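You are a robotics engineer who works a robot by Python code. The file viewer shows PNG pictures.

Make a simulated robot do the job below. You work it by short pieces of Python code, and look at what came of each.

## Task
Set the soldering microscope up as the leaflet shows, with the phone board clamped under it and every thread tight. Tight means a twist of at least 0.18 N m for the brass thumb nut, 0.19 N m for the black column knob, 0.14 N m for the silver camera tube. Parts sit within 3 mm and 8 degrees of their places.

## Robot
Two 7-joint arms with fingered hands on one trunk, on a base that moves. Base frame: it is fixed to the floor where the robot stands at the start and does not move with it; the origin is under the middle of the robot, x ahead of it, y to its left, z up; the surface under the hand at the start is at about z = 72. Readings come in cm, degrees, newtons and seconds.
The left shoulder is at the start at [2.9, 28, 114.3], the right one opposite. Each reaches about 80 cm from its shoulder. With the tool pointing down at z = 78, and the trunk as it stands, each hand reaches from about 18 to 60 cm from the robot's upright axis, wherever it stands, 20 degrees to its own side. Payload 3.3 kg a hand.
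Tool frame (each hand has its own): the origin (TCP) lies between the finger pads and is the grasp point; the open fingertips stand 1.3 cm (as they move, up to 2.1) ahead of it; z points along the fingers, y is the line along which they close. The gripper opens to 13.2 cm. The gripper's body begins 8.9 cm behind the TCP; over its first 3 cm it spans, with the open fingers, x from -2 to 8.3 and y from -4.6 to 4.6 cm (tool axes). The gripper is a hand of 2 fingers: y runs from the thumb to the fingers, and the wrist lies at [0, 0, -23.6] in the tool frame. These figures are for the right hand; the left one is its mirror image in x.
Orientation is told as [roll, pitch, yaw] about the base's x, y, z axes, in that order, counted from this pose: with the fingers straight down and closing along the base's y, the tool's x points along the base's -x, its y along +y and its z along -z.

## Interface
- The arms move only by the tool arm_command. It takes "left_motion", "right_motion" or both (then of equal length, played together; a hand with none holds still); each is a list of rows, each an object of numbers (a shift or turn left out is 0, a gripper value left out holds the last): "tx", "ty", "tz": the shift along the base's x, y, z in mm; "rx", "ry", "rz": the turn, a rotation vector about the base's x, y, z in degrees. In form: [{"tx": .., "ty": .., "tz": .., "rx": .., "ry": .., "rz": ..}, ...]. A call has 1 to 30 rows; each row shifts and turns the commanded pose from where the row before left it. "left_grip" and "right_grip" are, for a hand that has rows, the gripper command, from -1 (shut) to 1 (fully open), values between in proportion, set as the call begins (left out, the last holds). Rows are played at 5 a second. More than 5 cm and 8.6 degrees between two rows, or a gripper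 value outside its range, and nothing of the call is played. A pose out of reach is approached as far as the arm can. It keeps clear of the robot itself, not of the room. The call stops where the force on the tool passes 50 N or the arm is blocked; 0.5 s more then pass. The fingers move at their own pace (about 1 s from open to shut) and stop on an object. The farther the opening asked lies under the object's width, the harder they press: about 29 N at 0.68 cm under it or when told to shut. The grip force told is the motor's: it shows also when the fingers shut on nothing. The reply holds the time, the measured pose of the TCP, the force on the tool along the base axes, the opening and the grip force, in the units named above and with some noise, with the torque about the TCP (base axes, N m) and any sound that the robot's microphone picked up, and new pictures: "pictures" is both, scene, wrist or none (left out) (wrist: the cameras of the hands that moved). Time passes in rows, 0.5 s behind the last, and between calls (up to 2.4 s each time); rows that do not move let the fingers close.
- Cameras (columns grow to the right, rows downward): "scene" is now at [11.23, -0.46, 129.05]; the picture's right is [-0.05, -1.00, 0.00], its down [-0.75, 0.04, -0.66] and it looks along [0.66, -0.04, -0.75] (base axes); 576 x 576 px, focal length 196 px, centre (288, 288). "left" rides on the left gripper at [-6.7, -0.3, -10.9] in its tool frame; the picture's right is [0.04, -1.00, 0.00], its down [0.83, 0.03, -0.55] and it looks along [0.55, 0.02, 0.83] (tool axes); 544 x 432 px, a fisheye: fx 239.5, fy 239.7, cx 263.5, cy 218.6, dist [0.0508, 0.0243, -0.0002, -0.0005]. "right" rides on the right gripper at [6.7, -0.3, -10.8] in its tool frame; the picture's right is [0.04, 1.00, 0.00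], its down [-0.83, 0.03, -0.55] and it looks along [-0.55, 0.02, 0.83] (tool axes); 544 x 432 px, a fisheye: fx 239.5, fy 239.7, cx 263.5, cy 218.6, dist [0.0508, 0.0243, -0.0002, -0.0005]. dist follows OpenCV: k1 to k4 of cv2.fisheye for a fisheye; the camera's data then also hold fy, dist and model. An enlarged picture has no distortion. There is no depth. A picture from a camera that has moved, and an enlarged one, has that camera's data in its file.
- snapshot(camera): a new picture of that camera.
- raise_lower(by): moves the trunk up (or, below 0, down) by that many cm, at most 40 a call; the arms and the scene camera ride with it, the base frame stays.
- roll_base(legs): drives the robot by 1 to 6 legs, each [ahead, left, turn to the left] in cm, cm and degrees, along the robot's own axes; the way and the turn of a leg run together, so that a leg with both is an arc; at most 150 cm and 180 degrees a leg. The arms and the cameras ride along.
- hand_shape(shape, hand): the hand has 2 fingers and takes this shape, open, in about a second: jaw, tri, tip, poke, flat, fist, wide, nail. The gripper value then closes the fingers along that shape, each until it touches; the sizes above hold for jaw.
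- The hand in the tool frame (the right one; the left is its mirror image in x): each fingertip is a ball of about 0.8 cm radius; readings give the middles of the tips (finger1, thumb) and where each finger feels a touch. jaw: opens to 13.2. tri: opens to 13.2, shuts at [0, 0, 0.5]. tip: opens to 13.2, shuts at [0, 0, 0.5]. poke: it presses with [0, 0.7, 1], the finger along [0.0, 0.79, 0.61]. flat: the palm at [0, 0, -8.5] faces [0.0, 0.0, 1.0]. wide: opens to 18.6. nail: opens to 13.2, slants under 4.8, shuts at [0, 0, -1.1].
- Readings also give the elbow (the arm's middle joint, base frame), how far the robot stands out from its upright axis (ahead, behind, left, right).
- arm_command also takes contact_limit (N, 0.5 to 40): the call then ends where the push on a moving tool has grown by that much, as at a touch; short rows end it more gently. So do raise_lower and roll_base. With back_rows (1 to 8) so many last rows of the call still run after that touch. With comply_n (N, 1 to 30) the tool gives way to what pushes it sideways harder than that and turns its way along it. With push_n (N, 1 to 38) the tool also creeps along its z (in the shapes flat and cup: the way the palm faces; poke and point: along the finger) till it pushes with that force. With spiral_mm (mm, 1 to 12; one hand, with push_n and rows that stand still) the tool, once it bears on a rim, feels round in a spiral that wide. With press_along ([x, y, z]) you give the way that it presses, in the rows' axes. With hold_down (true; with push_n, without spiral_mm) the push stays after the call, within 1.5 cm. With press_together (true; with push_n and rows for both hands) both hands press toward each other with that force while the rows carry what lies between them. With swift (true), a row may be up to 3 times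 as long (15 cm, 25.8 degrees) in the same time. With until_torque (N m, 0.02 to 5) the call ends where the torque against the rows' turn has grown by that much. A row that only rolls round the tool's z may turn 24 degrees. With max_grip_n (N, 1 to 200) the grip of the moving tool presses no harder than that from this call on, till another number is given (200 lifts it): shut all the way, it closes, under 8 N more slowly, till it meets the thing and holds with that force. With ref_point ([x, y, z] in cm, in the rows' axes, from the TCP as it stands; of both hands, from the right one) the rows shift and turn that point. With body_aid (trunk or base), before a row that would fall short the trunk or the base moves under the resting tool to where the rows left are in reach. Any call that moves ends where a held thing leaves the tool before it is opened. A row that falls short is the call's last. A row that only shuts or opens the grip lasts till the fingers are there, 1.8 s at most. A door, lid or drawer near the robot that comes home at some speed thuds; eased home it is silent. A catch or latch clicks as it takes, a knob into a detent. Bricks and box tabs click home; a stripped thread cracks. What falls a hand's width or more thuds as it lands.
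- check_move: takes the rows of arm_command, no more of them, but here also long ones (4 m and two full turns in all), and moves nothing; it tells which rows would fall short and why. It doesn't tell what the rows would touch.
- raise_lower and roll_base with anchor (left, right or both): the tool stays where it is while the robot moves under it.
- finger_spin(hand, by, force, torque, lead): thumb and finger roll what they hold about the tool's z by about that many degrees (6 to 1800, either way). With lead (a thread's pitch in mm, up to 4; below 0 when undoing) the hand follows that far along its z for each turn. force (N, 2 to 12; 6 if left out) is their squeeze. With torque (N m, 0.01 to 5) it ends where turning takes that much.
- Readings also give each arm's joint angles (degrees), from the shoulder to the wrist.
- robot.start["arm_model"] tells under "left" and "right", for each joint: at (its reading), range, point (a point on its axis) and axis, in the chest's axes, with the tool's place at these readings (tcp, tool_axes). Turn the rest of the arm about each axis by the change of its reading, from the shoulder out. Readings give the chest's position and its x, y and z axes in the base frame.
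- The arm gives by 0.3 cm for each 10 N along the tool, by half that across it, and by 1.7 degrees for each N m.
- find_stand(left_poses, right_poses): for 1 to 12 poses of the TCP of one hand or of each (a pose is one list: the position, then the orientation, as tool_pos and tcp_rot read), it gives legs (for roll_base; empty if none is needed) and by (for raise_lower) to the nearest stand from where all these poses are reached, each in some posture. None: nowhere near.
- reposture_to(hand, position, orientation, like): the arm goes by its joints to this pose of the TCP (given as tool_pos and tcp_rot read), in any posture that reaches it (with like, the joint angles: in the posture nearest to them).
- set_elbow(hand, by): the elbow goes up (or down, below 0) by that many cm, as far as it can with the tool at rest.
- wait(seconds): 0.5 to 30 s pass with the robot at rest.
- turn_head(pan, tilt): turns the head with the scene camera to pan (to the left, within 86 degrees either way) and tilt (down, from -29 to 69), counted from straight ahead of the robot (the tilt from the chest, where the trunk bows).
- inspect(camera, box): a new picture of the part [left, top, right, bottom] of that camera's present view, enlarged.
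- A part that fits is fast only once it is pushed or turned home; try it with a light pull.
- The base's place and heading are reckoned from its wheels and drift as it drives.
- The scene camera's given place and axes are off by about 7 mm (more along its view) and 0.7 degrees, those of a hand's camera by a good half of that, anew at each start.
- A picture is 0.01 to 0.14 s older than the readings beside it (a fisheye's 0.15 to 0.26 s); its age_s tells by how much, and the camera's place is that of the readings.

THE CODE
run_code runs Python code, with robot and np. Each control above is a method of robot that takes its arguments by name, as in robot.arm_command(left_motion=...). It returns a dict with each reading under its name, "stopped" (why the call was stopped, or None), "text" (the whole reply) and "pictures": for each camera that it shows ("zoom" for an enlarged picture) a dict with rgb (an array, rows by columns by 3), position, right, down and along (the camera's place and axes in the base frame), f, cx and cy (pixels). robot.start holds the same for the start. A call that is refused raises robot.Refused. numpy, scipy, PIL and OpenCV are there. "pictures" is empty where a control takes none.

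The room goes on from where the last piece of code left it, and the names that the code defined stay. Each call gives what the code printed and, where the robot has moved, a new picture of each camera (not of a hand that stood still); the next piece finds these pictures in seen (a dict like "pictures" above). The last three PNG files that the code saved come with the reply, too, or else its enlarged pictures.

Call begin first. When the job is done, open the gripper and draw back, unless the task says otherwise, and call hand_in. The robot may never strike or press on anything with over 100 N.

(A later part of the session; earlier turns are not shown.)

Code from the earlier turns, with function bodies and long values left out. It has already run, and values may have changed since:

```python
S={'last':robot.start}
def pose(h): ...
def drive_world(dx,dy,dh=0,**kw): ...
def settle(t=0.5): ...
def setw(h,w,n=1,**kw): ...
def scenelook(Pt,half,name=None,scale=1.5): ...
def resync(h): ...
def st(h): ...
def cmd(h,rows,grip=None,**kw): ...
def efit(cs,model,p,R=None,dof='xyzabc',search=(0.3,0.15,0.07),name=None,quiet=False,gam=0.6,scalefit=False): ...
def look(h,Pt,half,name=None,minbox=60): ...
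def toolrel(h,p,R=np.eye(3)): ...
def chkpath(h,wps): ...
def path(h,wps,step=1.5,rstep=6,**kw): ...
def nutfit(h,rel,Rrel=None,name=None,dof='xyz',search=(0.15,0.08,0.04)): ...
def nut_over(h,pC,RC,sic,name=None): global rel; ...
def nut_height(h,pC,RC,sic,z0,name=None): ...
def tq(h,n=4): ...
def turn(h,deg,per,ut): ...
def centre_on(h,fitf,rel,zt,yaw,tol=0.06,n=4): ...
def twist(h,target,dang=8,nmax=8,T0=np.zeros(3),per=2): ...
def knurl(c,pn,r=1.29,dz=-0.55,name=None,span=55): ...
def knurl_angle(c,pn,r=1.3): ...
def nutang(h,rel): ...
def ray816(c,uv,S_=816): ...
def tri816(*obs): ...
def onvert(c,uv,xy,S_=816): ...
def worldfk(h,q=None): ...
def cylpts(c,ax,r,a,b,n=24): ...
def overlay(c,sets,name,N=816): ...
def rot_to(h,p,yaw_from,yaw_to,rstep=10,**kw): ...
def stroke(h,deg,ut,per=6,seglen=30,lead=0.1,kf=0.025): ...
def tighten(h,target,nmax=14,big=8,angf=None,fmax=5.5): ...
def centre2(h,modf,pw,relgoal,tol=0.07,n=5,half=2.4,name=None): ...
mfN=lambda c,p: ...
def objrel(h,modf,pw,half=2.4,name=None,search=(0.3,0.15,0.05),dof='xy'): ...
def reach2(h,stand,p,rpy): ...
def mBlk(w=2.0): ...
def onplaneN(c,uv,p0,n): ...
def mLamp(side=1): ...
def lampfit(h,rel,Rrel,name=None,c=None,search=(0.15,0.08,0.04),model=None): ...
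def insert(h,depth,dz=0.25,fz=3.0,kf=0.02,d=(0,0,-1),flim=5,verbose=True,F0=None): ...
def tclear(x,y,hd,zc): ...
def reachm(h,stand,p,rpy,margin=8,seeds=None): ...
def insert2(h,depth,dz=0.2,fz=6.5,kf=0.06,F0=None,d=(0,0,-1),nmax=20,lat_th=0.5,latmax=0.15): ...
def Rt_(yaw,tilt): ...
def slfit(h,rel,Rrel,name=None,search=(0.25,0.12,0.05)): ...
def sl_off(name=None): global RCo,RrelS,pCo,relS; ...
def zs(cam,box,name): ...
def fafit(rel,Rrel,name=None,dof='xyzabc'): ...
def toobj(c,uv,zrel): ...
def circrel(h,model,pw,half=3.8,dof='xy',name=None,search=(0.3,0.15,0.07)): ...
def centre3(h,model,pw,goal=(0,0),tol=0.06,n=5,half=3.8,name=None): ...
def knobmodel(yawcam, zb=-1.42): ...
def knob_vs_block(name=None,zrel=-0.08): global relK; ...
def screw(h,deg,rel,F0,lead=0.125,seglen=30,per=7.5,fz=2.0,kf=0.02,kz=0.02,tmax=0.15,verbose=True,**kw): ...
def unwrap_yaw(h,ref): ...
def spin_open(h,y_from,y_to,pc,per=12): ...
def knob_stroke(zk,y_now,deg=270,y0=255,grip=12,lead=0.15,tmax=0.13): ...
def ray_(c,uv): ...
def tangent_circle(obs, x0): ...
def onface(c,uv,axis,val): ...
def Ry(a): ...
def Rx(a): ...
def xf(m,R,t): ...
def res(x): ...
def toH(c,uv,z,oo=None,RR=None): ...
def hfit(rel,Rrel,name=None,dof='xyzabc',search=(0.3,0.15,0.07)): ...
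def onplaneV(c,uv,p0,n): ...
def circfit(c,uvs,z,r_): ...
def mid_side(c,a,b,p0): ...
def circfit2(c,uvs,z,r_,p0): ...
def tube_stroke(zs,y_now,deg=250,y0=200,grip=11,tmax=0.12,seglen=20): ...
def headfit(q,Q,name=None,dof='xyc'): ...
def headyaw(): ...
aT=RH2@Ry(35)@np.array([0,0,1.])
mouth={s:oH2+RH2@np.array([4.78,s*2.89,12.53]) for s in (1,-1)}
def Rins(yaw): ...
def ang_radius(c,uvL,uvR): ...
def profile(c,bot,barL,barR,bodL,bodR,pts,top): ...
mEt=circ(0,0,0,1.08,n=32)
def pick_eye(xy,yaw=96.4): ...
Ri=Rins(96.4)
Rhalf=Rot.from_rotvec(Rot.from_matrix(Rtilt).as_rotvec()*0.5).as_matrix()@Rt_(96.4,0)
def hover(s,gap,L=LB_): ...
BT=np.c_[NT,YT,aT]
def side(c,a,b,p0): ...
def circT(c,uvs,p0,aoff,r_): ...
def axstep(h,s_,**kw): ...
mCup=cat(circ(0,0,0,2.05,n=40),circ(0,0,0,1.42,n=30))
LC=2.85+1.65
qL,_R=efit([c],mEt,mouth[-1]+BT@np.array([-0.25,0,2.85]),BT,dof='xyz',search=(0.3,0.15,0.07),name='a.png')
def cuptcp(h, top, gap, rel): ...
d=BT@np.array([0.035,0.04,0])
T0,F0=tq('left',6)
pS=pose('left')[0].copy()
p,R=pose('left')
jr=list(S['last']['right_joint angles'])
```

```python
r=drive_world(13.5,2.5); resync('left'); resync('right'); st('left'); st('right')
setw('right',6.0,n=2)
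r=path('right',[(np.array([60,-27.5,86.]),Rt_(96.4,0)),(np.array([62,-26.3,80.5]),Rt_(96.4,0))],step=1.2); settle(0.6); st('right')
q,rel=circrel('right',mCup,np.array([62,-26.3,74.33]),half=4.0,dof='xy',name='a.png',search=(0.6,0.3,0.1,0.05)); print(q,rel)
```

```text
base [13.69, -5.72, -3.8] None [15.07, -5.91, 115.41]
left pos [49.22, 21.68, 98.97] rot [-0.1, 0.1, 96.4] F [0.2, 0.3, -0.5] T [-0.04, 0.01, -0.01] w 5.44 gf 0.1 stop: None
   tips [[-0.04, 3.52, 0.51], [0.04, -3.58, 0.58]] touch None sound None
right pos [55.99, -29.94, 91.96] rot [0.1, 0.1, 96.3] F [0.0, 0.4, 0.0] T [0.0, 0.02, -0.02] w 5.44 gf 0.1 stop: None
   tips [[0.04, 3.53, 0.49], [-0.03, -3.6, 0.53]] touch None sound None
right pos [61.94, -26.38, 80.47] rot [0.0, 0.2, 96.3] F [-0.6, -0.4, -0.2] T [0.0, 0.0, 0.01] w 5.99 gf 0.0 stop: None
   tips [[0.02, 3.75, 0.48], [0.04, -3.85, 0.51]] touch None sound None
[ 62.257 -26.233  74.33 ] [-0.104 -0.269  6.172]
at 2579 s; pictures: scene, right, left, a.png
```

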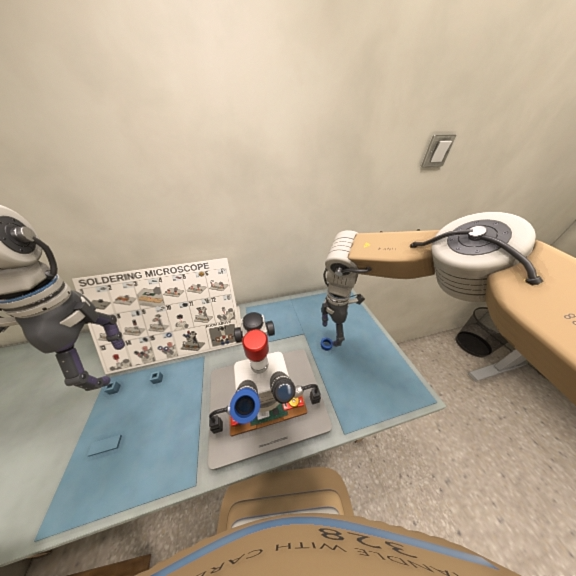

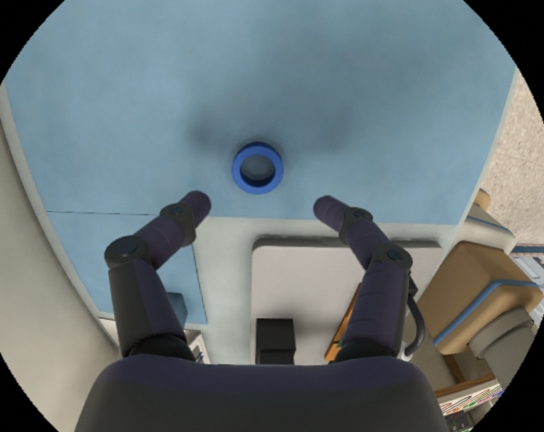

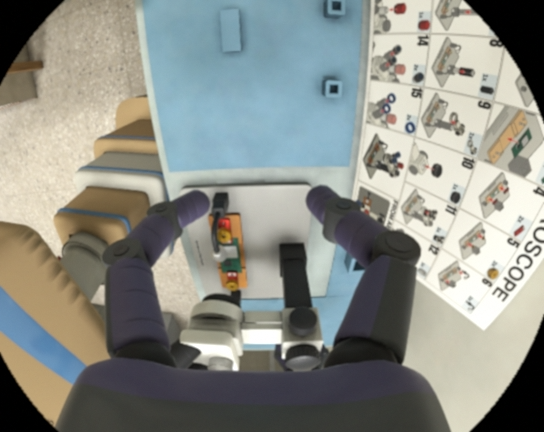

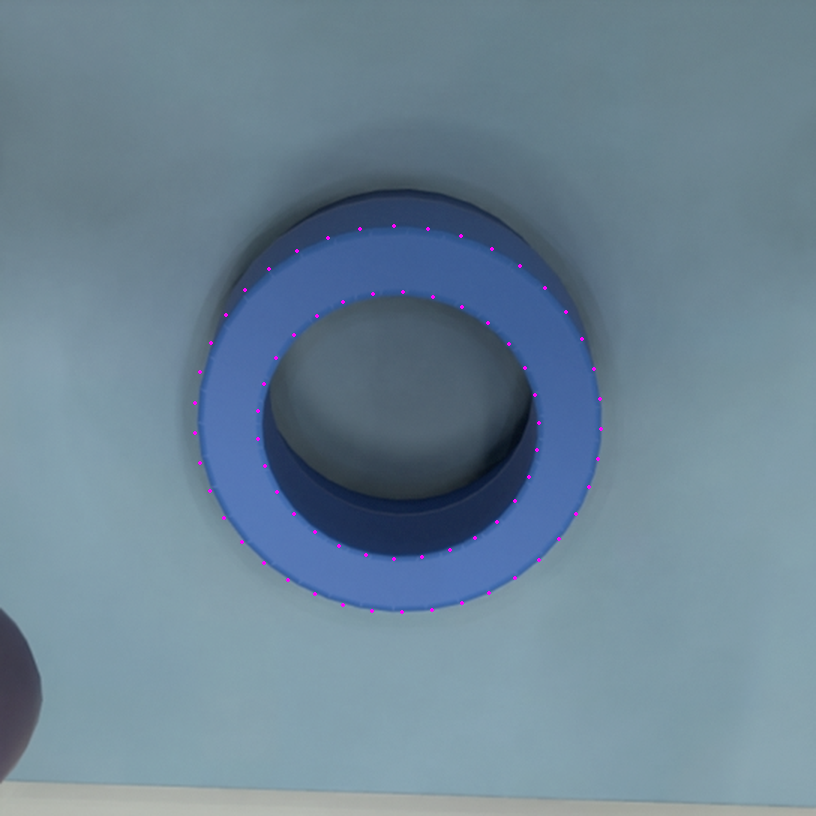

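```python
r=path('right',[(np.array([q[0],q[1],76.6]),Rt_(96.4,0))],step=0.8,contact_limit=4); settle(0.5); st('right')
q2,rel2=circrel('right',mCup,q,half=3.0,dof='xyz',search=(0.2,0.1,0.05)); print(q2,rel2)
r=path('right',[(np.array([q2[0],q2[1],74.35]),Rt_(96.4,0))],step=0.6,contact_limit=4); settle(0.5); st('right')
q3,rel3=circrel('right',mCup,q2,half=3.0,dof='xyz',search=(0.2,0.1,0.05)); print(q3,rel3)
q,rel=centre3('right',mCup,q3,goal=(0,0.08),tol=0.06,half=3.0,name='a.png'); st('right')
```

```text
right pos [62.44, -26.23, 76.66] rot [0.0, 0.2, 96.3] F [0.0, 0.6, 1.0] T [-0.05, 0.01, -0.01] w 5.99 gf 0.1 stop: None
   tips [[0.02, 3.75, 0.48], [0.04, -3.85, 0.51]] touch None sound None
[ 62.258 -26.173  74.275] [-0.062  0.196  2.39 ]
right pos [62.28, -26.07, 74.15] rot [0.0, -0.4, 96.3] F [-0.4, -0.3, 0.1] T [-0.04, 0.01, 0.04] w 5.99 gf 0.1 stop: None
   tips [[0.02, 3.75, 0.48], [0.04, -3.85, 0.51]] touch None sound None
[ 62.213 -26.07   74.251] [-0.048  0.116  0.01 ]
 rel [-0.05   0.119  0.01 ] obj [ 62.21  -26.068  74.251]
 rel [0.021 0.022 0.077] obj [ 62.282 -26.033  74.251]
 rel [-0.057  0.06   0.009] obj [ 62.242 -26.028  74.251]
 rel [-0.017  0.062  0.004] obj [ 62.244 -26.047  74.251]
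right pos [62.22, -26.12, 74.21] rot [0.0, -0.4, 96.3] F [-0.1, 0.0, -0.2] T [-0.01, -0.05, 0.02] w 5.99 gf 0.0 stop: None
   tips [[0.02, 3.75, 0.48], [0.04, -3.85, 0.51]] touch None sound None
at 2587 s; pictures: scene, right, a.png
```

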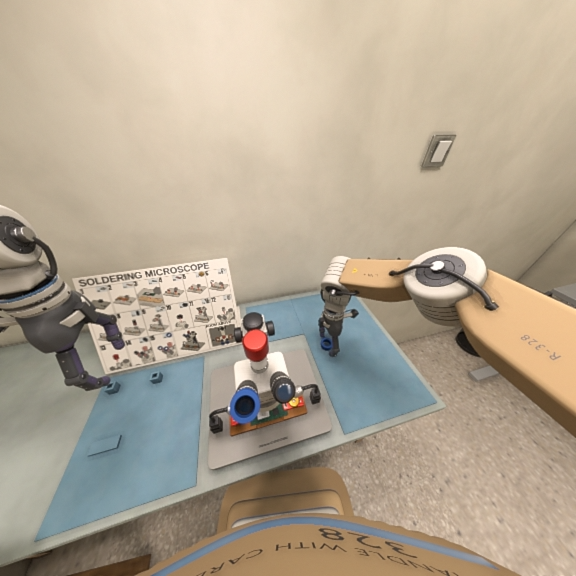

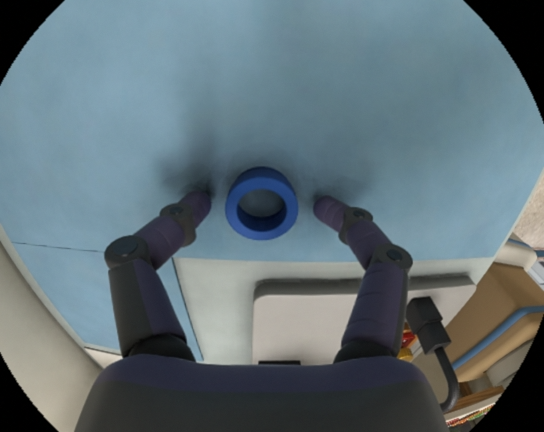

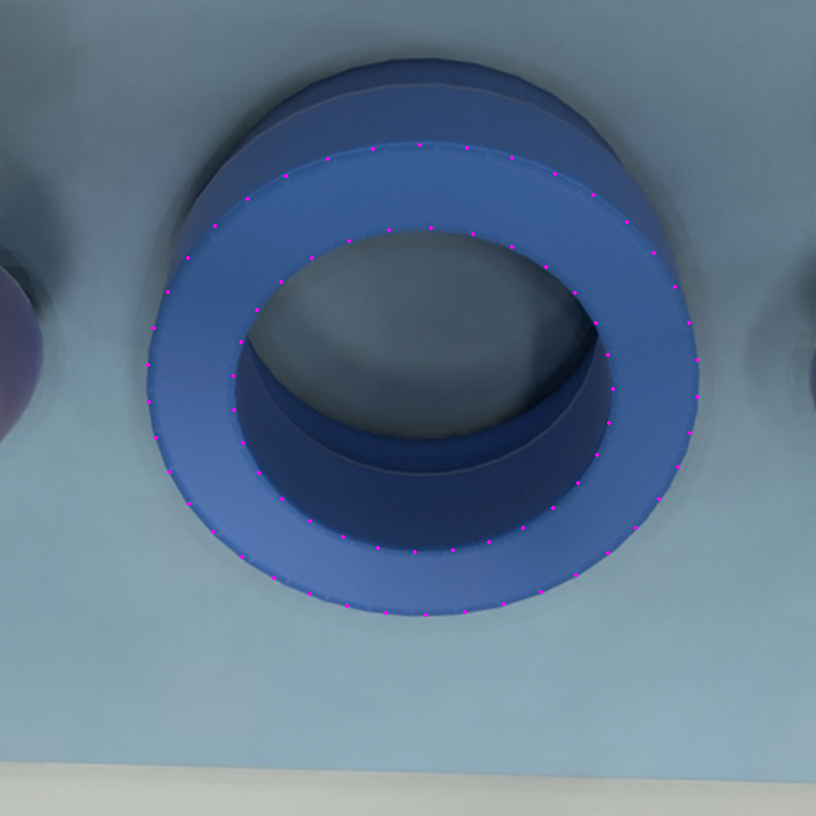

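```python
r=cmd('right',[{'tz':-1.0},{}]); 
setw('right',4.7,n=2); st('right'); print(circrel('right',mCup,q,half=3.0,dof='xyz',search=(0.2,0.1,0.05)))
r=cmd('right',[{}]*4,grip=-1,max_grip_n=16); st('right')
q2,relCR=circrel('right',mCup,q,half=3.0,dof='xyz',name='a.png',search=(0.2,0.1,0.05)); print(q2,relCR)
p,R=pose('right')
r=path('right',[(p+np.array([0,0,6]),R)],step=0.8); settle(0.5); st('right')
p,R=pose('right'); q2,relCR=circrel('right',mCup,p+R@relCR,half=3.0,dof='xyz',name='b.png',search=(0.2,0.1,0.05)); print(q2,relCR)
```

```text
right pos [62.14, -26.1, 74.1] rot [0.0, -0.4, 96.3] F [0.0, 0.0, 1.4] T [-0.04, 0.01, 0.01] w 4.85 gf 0.1 stop: None
   tips [[-0.02, 3.28, 0.47], [0.0, -3.27, 0.56]] touch None sound None
(array([ 62.215, -26.093,  74.219]), array([ 0.009,  0.052, -0.046]))
right pos [62.14, -26.1, 74.09] rot [0.0, -0.4, 96.3] F [-0.2, -1.1, 0.1] T [-0.01, -0.01, 0.0] w 3.66 gf 7.4 stop: None
   tips [[0.04, 2.67, 0.48], [0.07, -2.59, 0.48]] touch [[0.13, 2.08, 0.48], [0.03, -1.98, 0.4]] sound None
[ 62.122 -26.19   74.272] [ 0.092  0.155 -0.104]
right pos [62.12, -26.09, 80.07] rot [0.0, -0.4, 96.3] F [0.2, -0.5, -0.4] T [-0.01, 0.0, 0.0] w 3.6 gf 7.5 stop: None
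   tips [[0.04, 2.67, 0.48], [0.0, -2.56, 0.41]] touch [[0.07, 2.12, 0.48], [0.15, -2.02, 0.49]] sound None
[ 62.033 -26.226  80.187] [ 0.096  0.156 -0.095]
at 2593 s; pictures: scene, right, a.png, b.png
```

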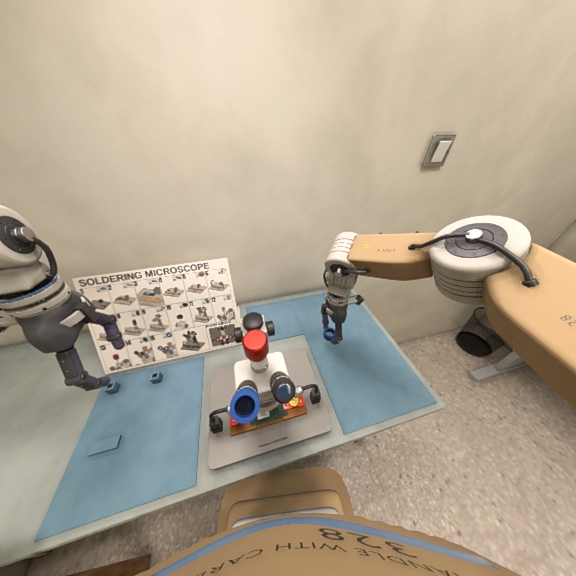

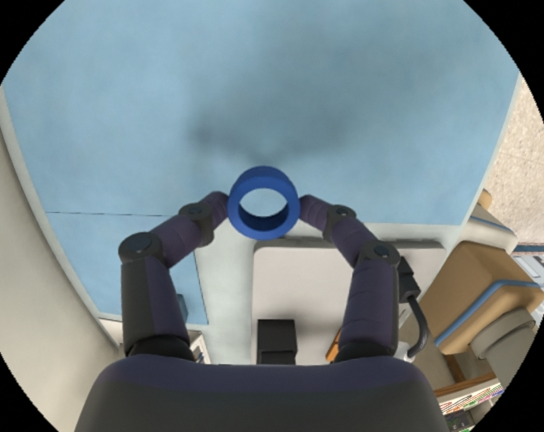

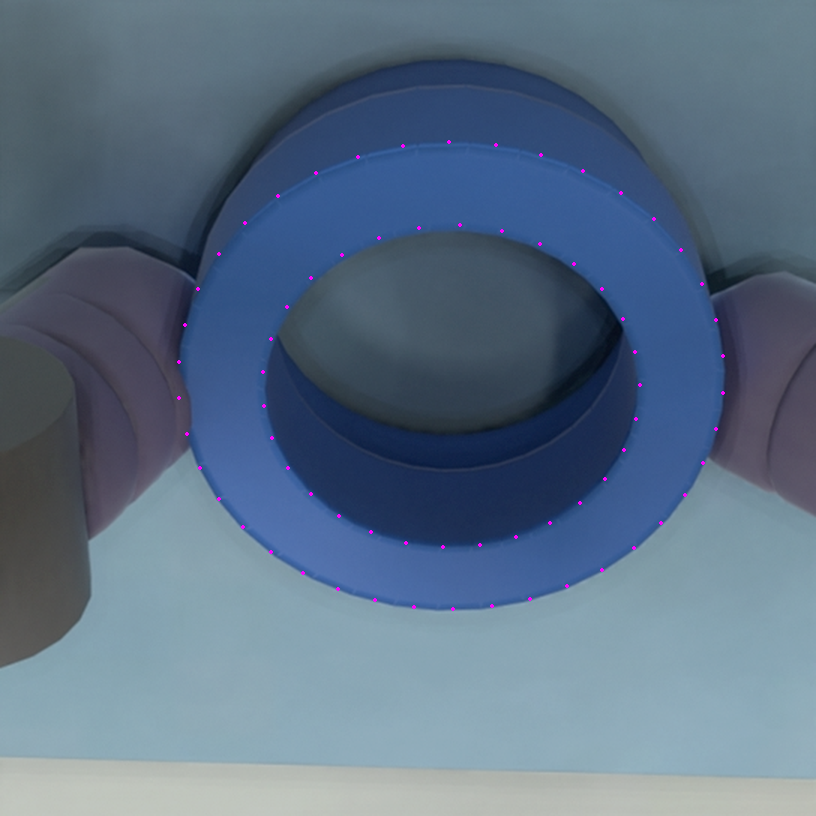

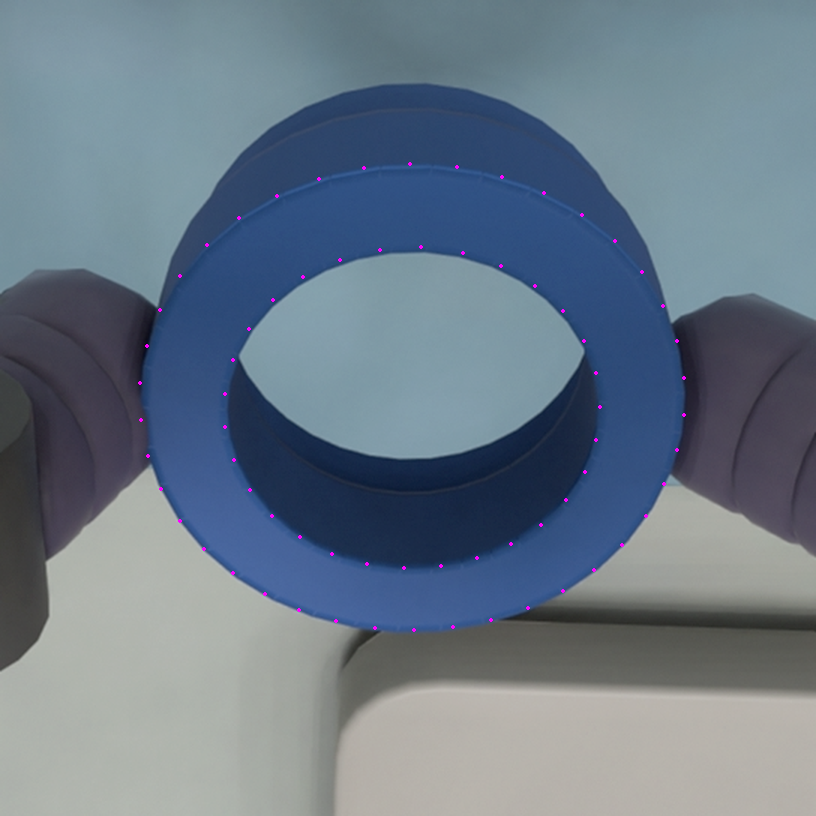

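```python
r=path('right',[(np.array([60,-28,88.]),Rt_(96.4,0)),(np.array([55,-31,94.]),Rt_(96.4,0))],step=1.2); st('right')
r=drive_world(-13.7,1.5); resync('left'); resync('right'); st('left'); st('right')
for gap in [2.5,0.5,-0.9]:
    for dy in [-5,0,3]:
        if dy==3 and gap<2: continue
        h_=hover(1,gap,LC+0.2)+np.array([-0.11*dy,dy,0])
        n,t=chkpath('right',[(np.array([39,-21,102.]),Rhalf),(hover(1,2.5,LC+0.2)+np.array([0.6,-5,0]),Ri),(h_,Ri)])
        print(gap,dy,t[:200].replace('\n',' '))
```

```text
right pos [54.93, -31.07, 94.1] rot [0.0, -0.4, 96.3] F [-0.6, -0.2, -0.6] T [0.0, 0.04, -0.02] w 3.6 gf 7.2 stop: None
   tips [[0.04, 2.67, 0.48], [0.0, -2.56, 0.41]] touch [[0.07, 2.11, 0.42], [0.13, -2.03, 0.52]] sound None
base [-0.43, -4.63, -3.8] None [1.25, -4.47, 115.54]
left pos [35.5, 22.89, 98.94] rot [-0.1, 0.2, 96.1] F [-0.8, -0.2, 0.7] T [-0.01, -0.03, 0.01] w 5.44 gf 0.1 stop: None
   tips [[-0.04, 3.52, 0.51], [0.04, -3.58, 0.58]] touch None sound None
right pos [41.07, -29.69, 94.01] rot [-0.4, -0.2, 95.9] F [-0.7, 0.5, 0.1] T [-0.03, 0.0, 0.01] w 3.6 gf 7.3 stop: None
   tips [[0.04, 2.67, 0.48], [0.0, -2.56, 0.41]] touch [[0.15, 2.11, 0.49], [0.14, -1.91, 0.56]] sound None
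2.5 -5 every row is in reach right fingertips at the last pose, as now bent (base frame): [[34.2, -14.0, 103.0], [38.4, -13.5, 106.0]]
2.5 0 every row is in reach right fingertips at the last pose, as now bent (base frame): [[33.7, -9.0, 103.0], [37.9, -8.5, 106.0]]
2.5 3 every row is in reach right fingertips at the last pose, as now bent (base frame): [[33.4, -6.0, 103.0], [37.5, -5.5, 106.0]]
0.5 -5 every row is in reach right fingertips at the last pose, as now bent (base frame): [[35.4, -13.9, 101.3], [39.6, -13.4, 104.4]]
0.5 0 every row is in reach right fingertips at the last pose, as now bent (base frame): [[34.9, -8.9, 101.3], [39.0, -8.4, 104.4]]
-0.9 -5 every row is in reach right fingertips at the last pose, as now bent (base frame): [[36.2, -13.8, 100.2], [40.4, -13.3, 103.3]]
-0.9 0 every row is in reach right fingertips at the last pose, as now bent (base frame): [[35.7, -8.8, 100.2], [39.9, -8.3, 103.3]]
at 2599 s; pictures: scene, right, left
```

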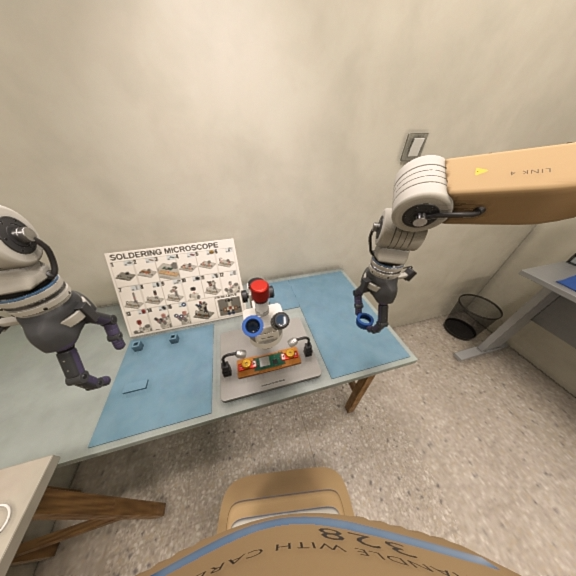

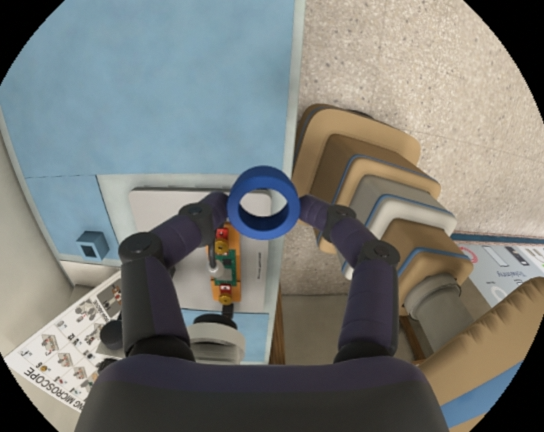

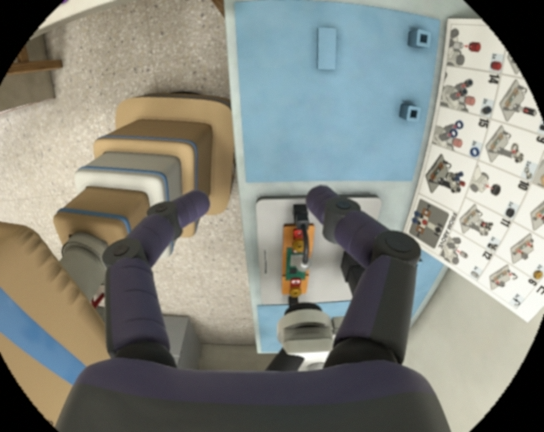

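```python
LC2=LC+0.2
r=path('left',[(np.array([36,16,98.]),Rt_(96.4,20)),(np.array([36,10,97.5]),Rt_(96.4,35))],step=1.5); st('left')
r=path('right',[(np.array([39,-21,102.]),Rhalf),(hover(1,2.5,LC2)+np.array([0.6,-5,0]),Ri)],step=1.2,rstep=5); settle(0.6); st('right')
c=look('right',mouth[-1]+aT*4,3.2)
qcl,_R=efit([c],mCup,mouth[-1]+BT@np.array([-0.15,0,3.95]),BT,dof='xy',search=(0.4,0.2,0.07),name='a.png'); print('left cup top',BT.T@(qcl-mouth[-1]))
cL=look('left',mouth[1]+aT*4,6,name='b.png')
```

```text
left pos [35.88, 10.05, 97.57] rot [0.2, 34.7, 96.5] F [-0.3, 0.1, -0.9] T [0.02, -0.01, 0.02] w 5.44 gf 0.1 stop: None
   tips [[-0.04, 3.52, 0.51], [0.04, -3.58, 0.58]] touch None sound None
right pos [36.01, -13.88, 105.09] rot [-36.0, 0.0, 96.4] F [-0.7, -1.1, 0.4] T [-0.01, -0.01, 0.0] w 3.63 gf 6.5 stop: None
   tips [[0.04, 2.67, 0.48], [0.0, -2.56, 0.41]] touch [[0.18, 2.11, 0.51], [0.1, -1.96, 0.46]] sound None
fit [ 36.585  -2.81  102.129] rpy [  0.  -36.    6.4] sc 1.000 inl 50/70 med 0.015
left cup top [-0.284 -0.016  4.047]
at 2607 s; pictures: scene, right, left, a.png, b.png
```

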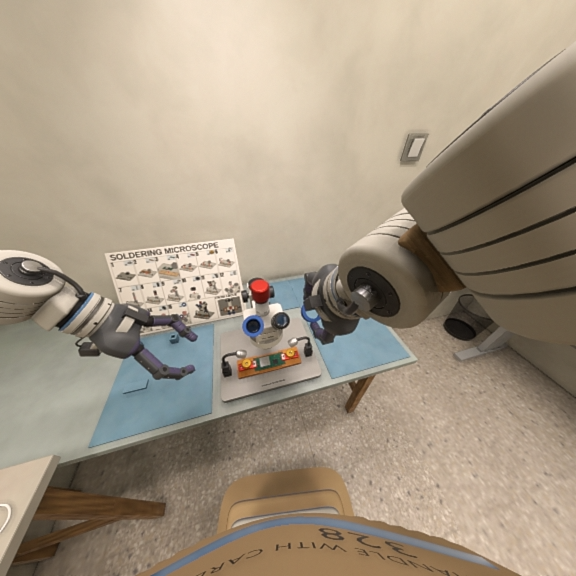

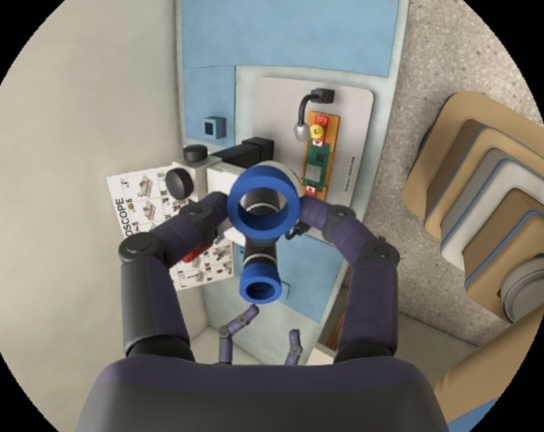

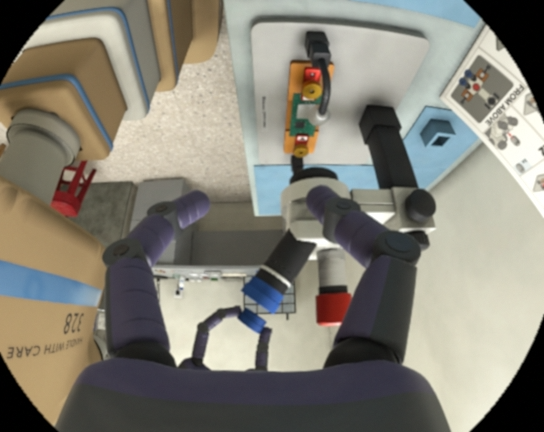

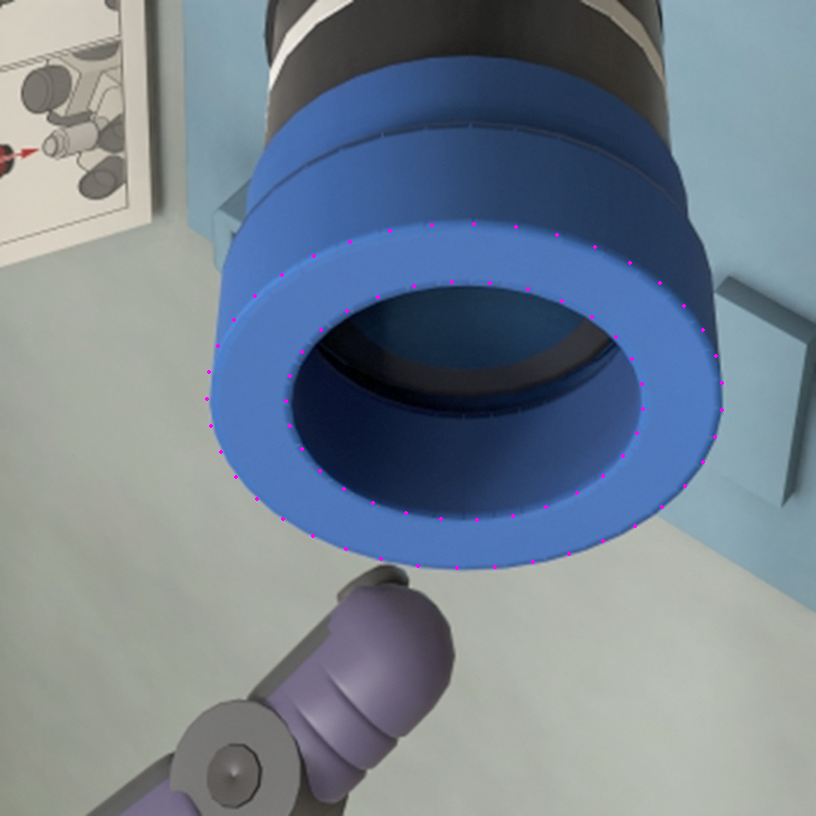

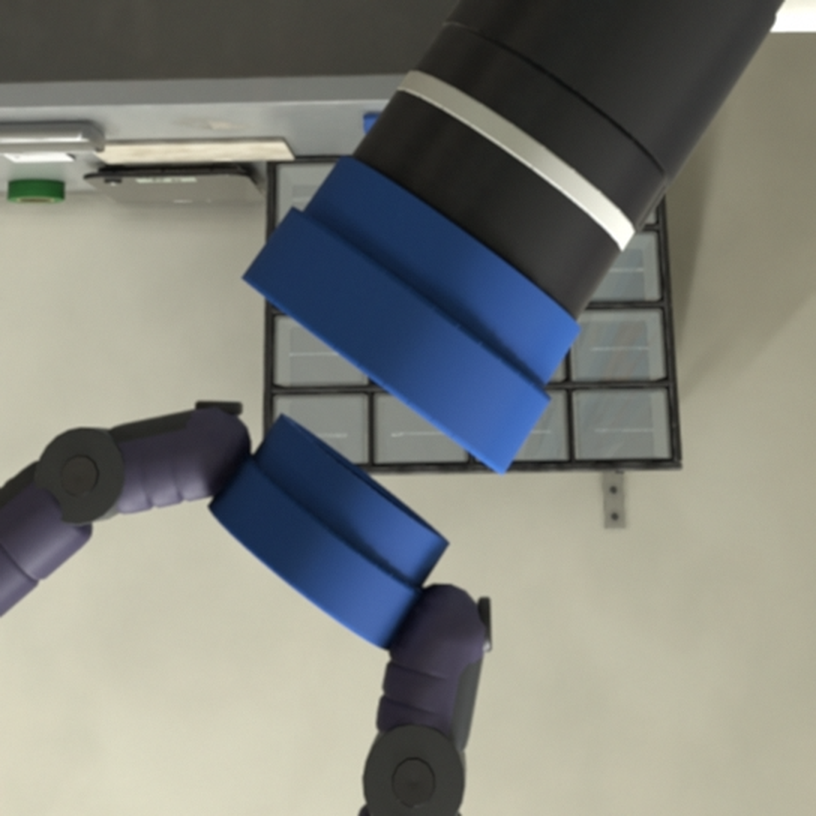

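```python
r=path('right',[(hover(1,2.5,LC2)+np.array([-0.25,2.3,0]),Ri)],step=0.8,contact_limit=3); settle(0.6); st('right')
c=look('right',mouth[1]+aT*2.85,3)
qR,_R=efit([c],mEt,mouth[1]+BT@np.array([-0.3,0,2.85]),BT,dof='xy',search=(0.2,0.1,0.05),quiet=True)
qR,_R=efit([c],mEt,qR,BT,dof='xyz',search=(0.1,0.05),name='a.png'); print('R top',BT.T@(qR-mouth[1]))
p,R=pose('right'); c=look('right',p+R@relCR,3)
qc,Rc=efit([c],mCup,p+R@relCR,BT,dof='xyz',search=(0.2,0.1,0.05),name='b.png'); relC=toolrel('right',qc)[0]; print('cup rel',relC)
```

```text
right pos [35.5, -6.44, 104.66] rot [-36.0, 0.0, 96.4] F [0.0, -0.4, 0.7] T [-0.01, 0.02, 0.04] w 3.63 gf 6.8 stop: None
   tips [[0.04, 2.67, 0.48], [0.0, -2.56, 0.41]] touch [[0.27, 2.14, 0.52], [0.16, -1.97, 0.49]] sound None
fit [ 37.947  -8.435 101.142] rpy [  0.  -36.    6.4] sc 1.000 inl 30/32 med 0.004
R top [-0.277  0.022  2.822]
fit [ 35.347  -6.564 104.713] rpy [  0.  -36.    6.4] sc 1.000 inl 57/70 med 0.010
cup rel [ 0.121  0.155 -0.066]
at 2611 s; pictures: scene, right, a.png, b.png
```

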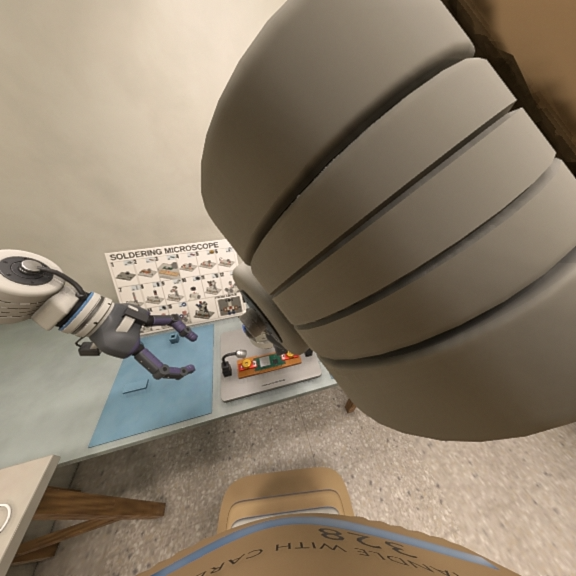

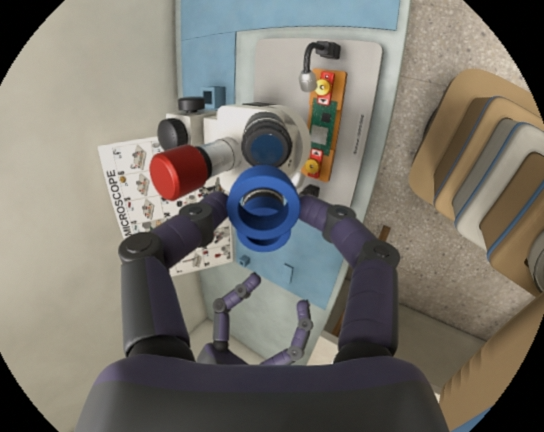

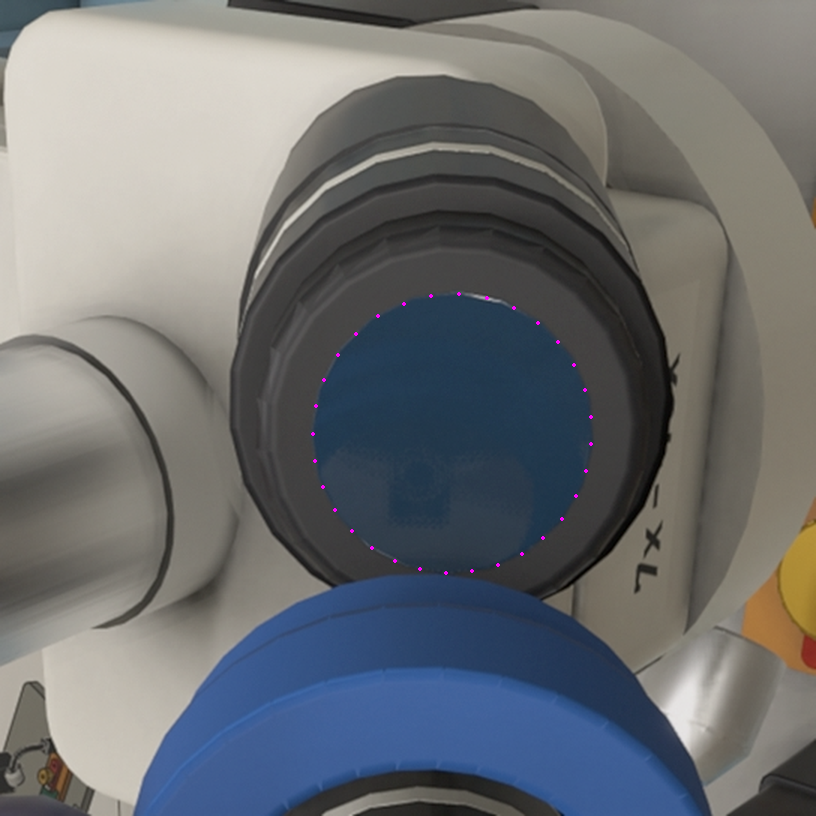

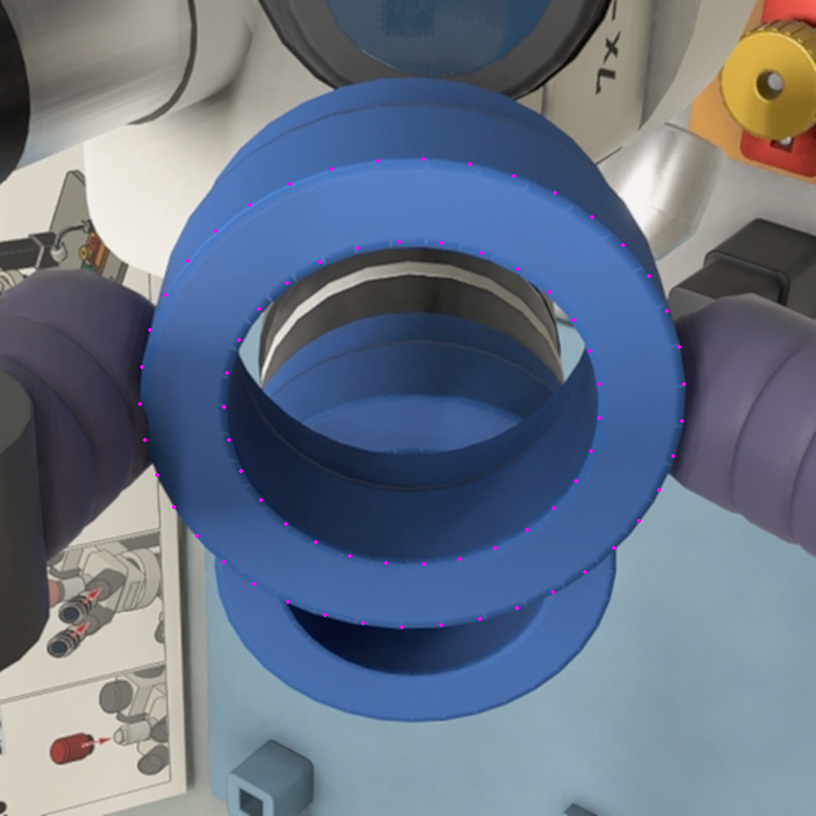

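```python
tp=cuptcp('right',qR,2.4,relC)
r=path('right',[(tp,Ri)],step=0.6,contact_limit=3)
tp=cuptcp('right',qR,0.6,relC)
r=path('right',[(tp,Ri)],step=0.4,contact_limit=3); settle(0.6); st('right'); print('err',BT.T@(pose('right')[0]-tp))
cR=look('right',qR+aT*1.0,3.2,name='a.png'); cL=look('left',qR+aT*0.8,4,name='b.png')
p,R=pose('right'); qc,Rc=efit([cR],mCup,p+R@relC,BT,dof='xyz',search=(0.2,0.1,0.05)); print('cup top',BT.T@(qc-qR),toolrel('right',qc)[0])
```

```text
right pos [36.45, -8.34, 103.36] rot [-36.0, 0.2, 96.5] F [0.6, -0.8, 0.3] T [0.0, 0.0, 0.01] w 3.63 gf 7.6 stop: None
   tips [[0.04, 2.67, 0.48], [0.0, -2.56, 0.41]] touch [[0.12, 2.12, 0.55], [0.12, -1.98, 0.5]] sound None
err [-0.046  0.141  0.178]
fit [ 36.38   -8.561 103.272] rpy [  0.  -36.    6.4] sc 1.000 inl 56/70 med 0.010
cup top [-0.019  0.05   2.647] [ 0.126  0.157 -0.073]
at 2614 s; pictures: scene, right, a.png, b.png
```

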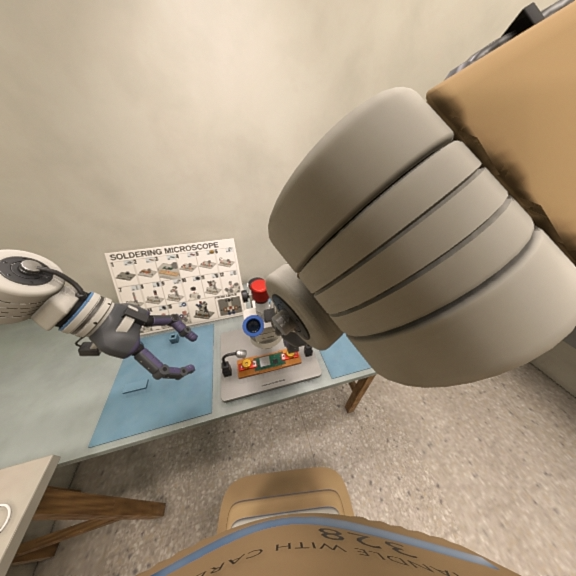

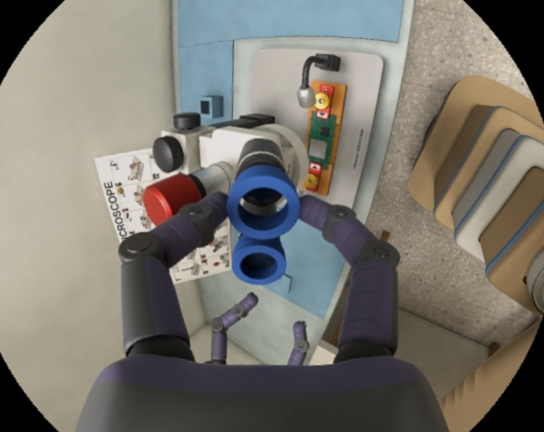

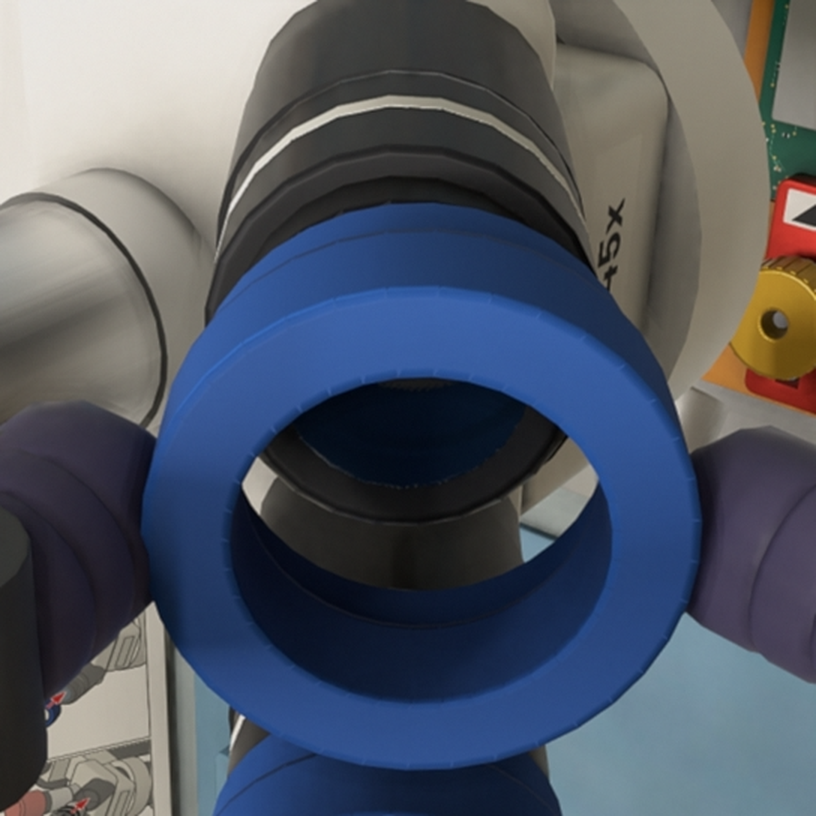

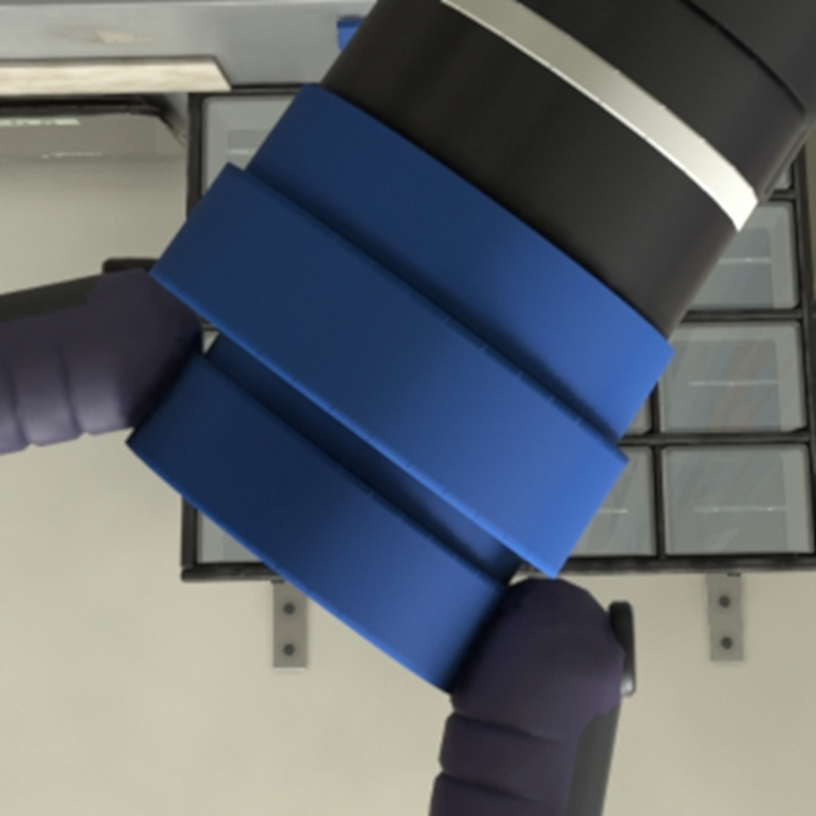

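```python
print('lens',circT(cR,[(298,432),(345,473),(410,487),(480,465),(523,415)],qR,0,1.08))
print('rim',circT(cR,[(262,460),(330,508),(410,522),(490,502),(558,447)],qR,-0.05,1.5))
print('cup bottom outer',circT(cR,[(275,246),(340,212),(410,203),(490,213),(555,243)],qR,0.7,1.89))
print('cup bottom inner',circT(cR,[(270,530),(340,577),(420,590),(500,574),(570,525)],qR,0.7,1.55))
```

```text
lens (array([ 0.094, -0.063]), array([-0.,  0.,  0., -0., -0.]))
rim (array([ 0.102, -0.08 ]), array([ 0.02, -0.  , -0.01, -0.01,  0.03]))
cup bottom outer (array([0.007, 0.016]), array([-0.  ,  0.01, -0.01, -0.  ,  0.  ]))
cup bottom inner (array([-0.014,  0.118]), array([ 0.01,  0.  , -0.02, -0.  ,  0.02]))
at 2614 s; pictures: none, as the robot has not moved
```

```python
d=BT@np.array([0.09,-0.085,0]); cmd('right',[{'tx':d[0]*10,'ty':d[1]*10,'tz':d[2]*10},{},{}])
T0,F0=tq('right',6); print(F0,T0); pS=pose('right')[0].copy(); print(BT.T@(pS-qR))
s,F=insert2('right',1.75,dz=0.18,fz=4,F0=F0,d=tuple(-aT),nmax=14)
st('right'); print(BT.T@(pose('right')[0]-qR))
cR=look('right',qR+aT*0.5,3.2,name='a.png'); cL=look('left',qR+aT*0.5,4,name='b.png')
```

```text
[ 0.133 -0.15  -0.167] [ 0.005 -0.003  0.002]
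[0.185 0.116 2.693]
  s 0.00 ax -0.5 lat [-0.3  0.8 -0.1] p [ 36.51  -8.48 103.43]
  s 0.43 ax 0.7 lat [-0.4  0.1 -0.3] p [ 36.77  -8.46 103.09]
  s 0.46 ax 0.3 lat [-0.4  0.6 -0.2] p [ 36.87  -8.35 103.13]
  s 0.66 ax 0.0 lat [-0.4 -0.  -0.3] p [ 36.94  -8.59 102.91]
  s 0.78 ax 0.2 lat [ 0.2 -0.2  0.1] p [ 36.94  -8.51 102.77]
  s 1.01 ax 0.7 lat [-0.   0.2  0. ] p [ 37.19  -8.28 102.69]
  s 1.27 ax 1.1 lat [-1.4  0.9 -0.9] p [ 37.37  -8.3  102.5 ]
  s 1.36 ax 0.3 lat [0.6 0.4 0.4] p [ 37.26  -8.28 102.31]
  s 1.43 ax -0.3 lat [ 0.2 -0.   0.1] p [ 37.29  -8.31 102.24]
SOUND heard snap
  s 1.58 ax 1.8 lat [-0.3 -0.6 -0.3] p [ 37.42  -8.28 102.15]
  s 1.82 ax 3.5 lat [-0.2  0.1 -0.1] p [ 37.56  -8.26 101.96]
right pos [37.56, -8.26, 101.96] rot [-36.1, 0.1, 96.4] F [-1.9, -0.1, 3.0] T [0.03, 0.02, 0.0] w 3.62 gf 16.2 stop: None
   tips [[-0.03, 2.51, 0.52], [0.02, -2.48, 0.4]] touch [[0.18, 2.0, 0.49], [0.11, -1.87, 0.37]] sound None
[0.185 0.217 0.876]
at 2637 s; pictures: scene, right, a.png, b.png
```

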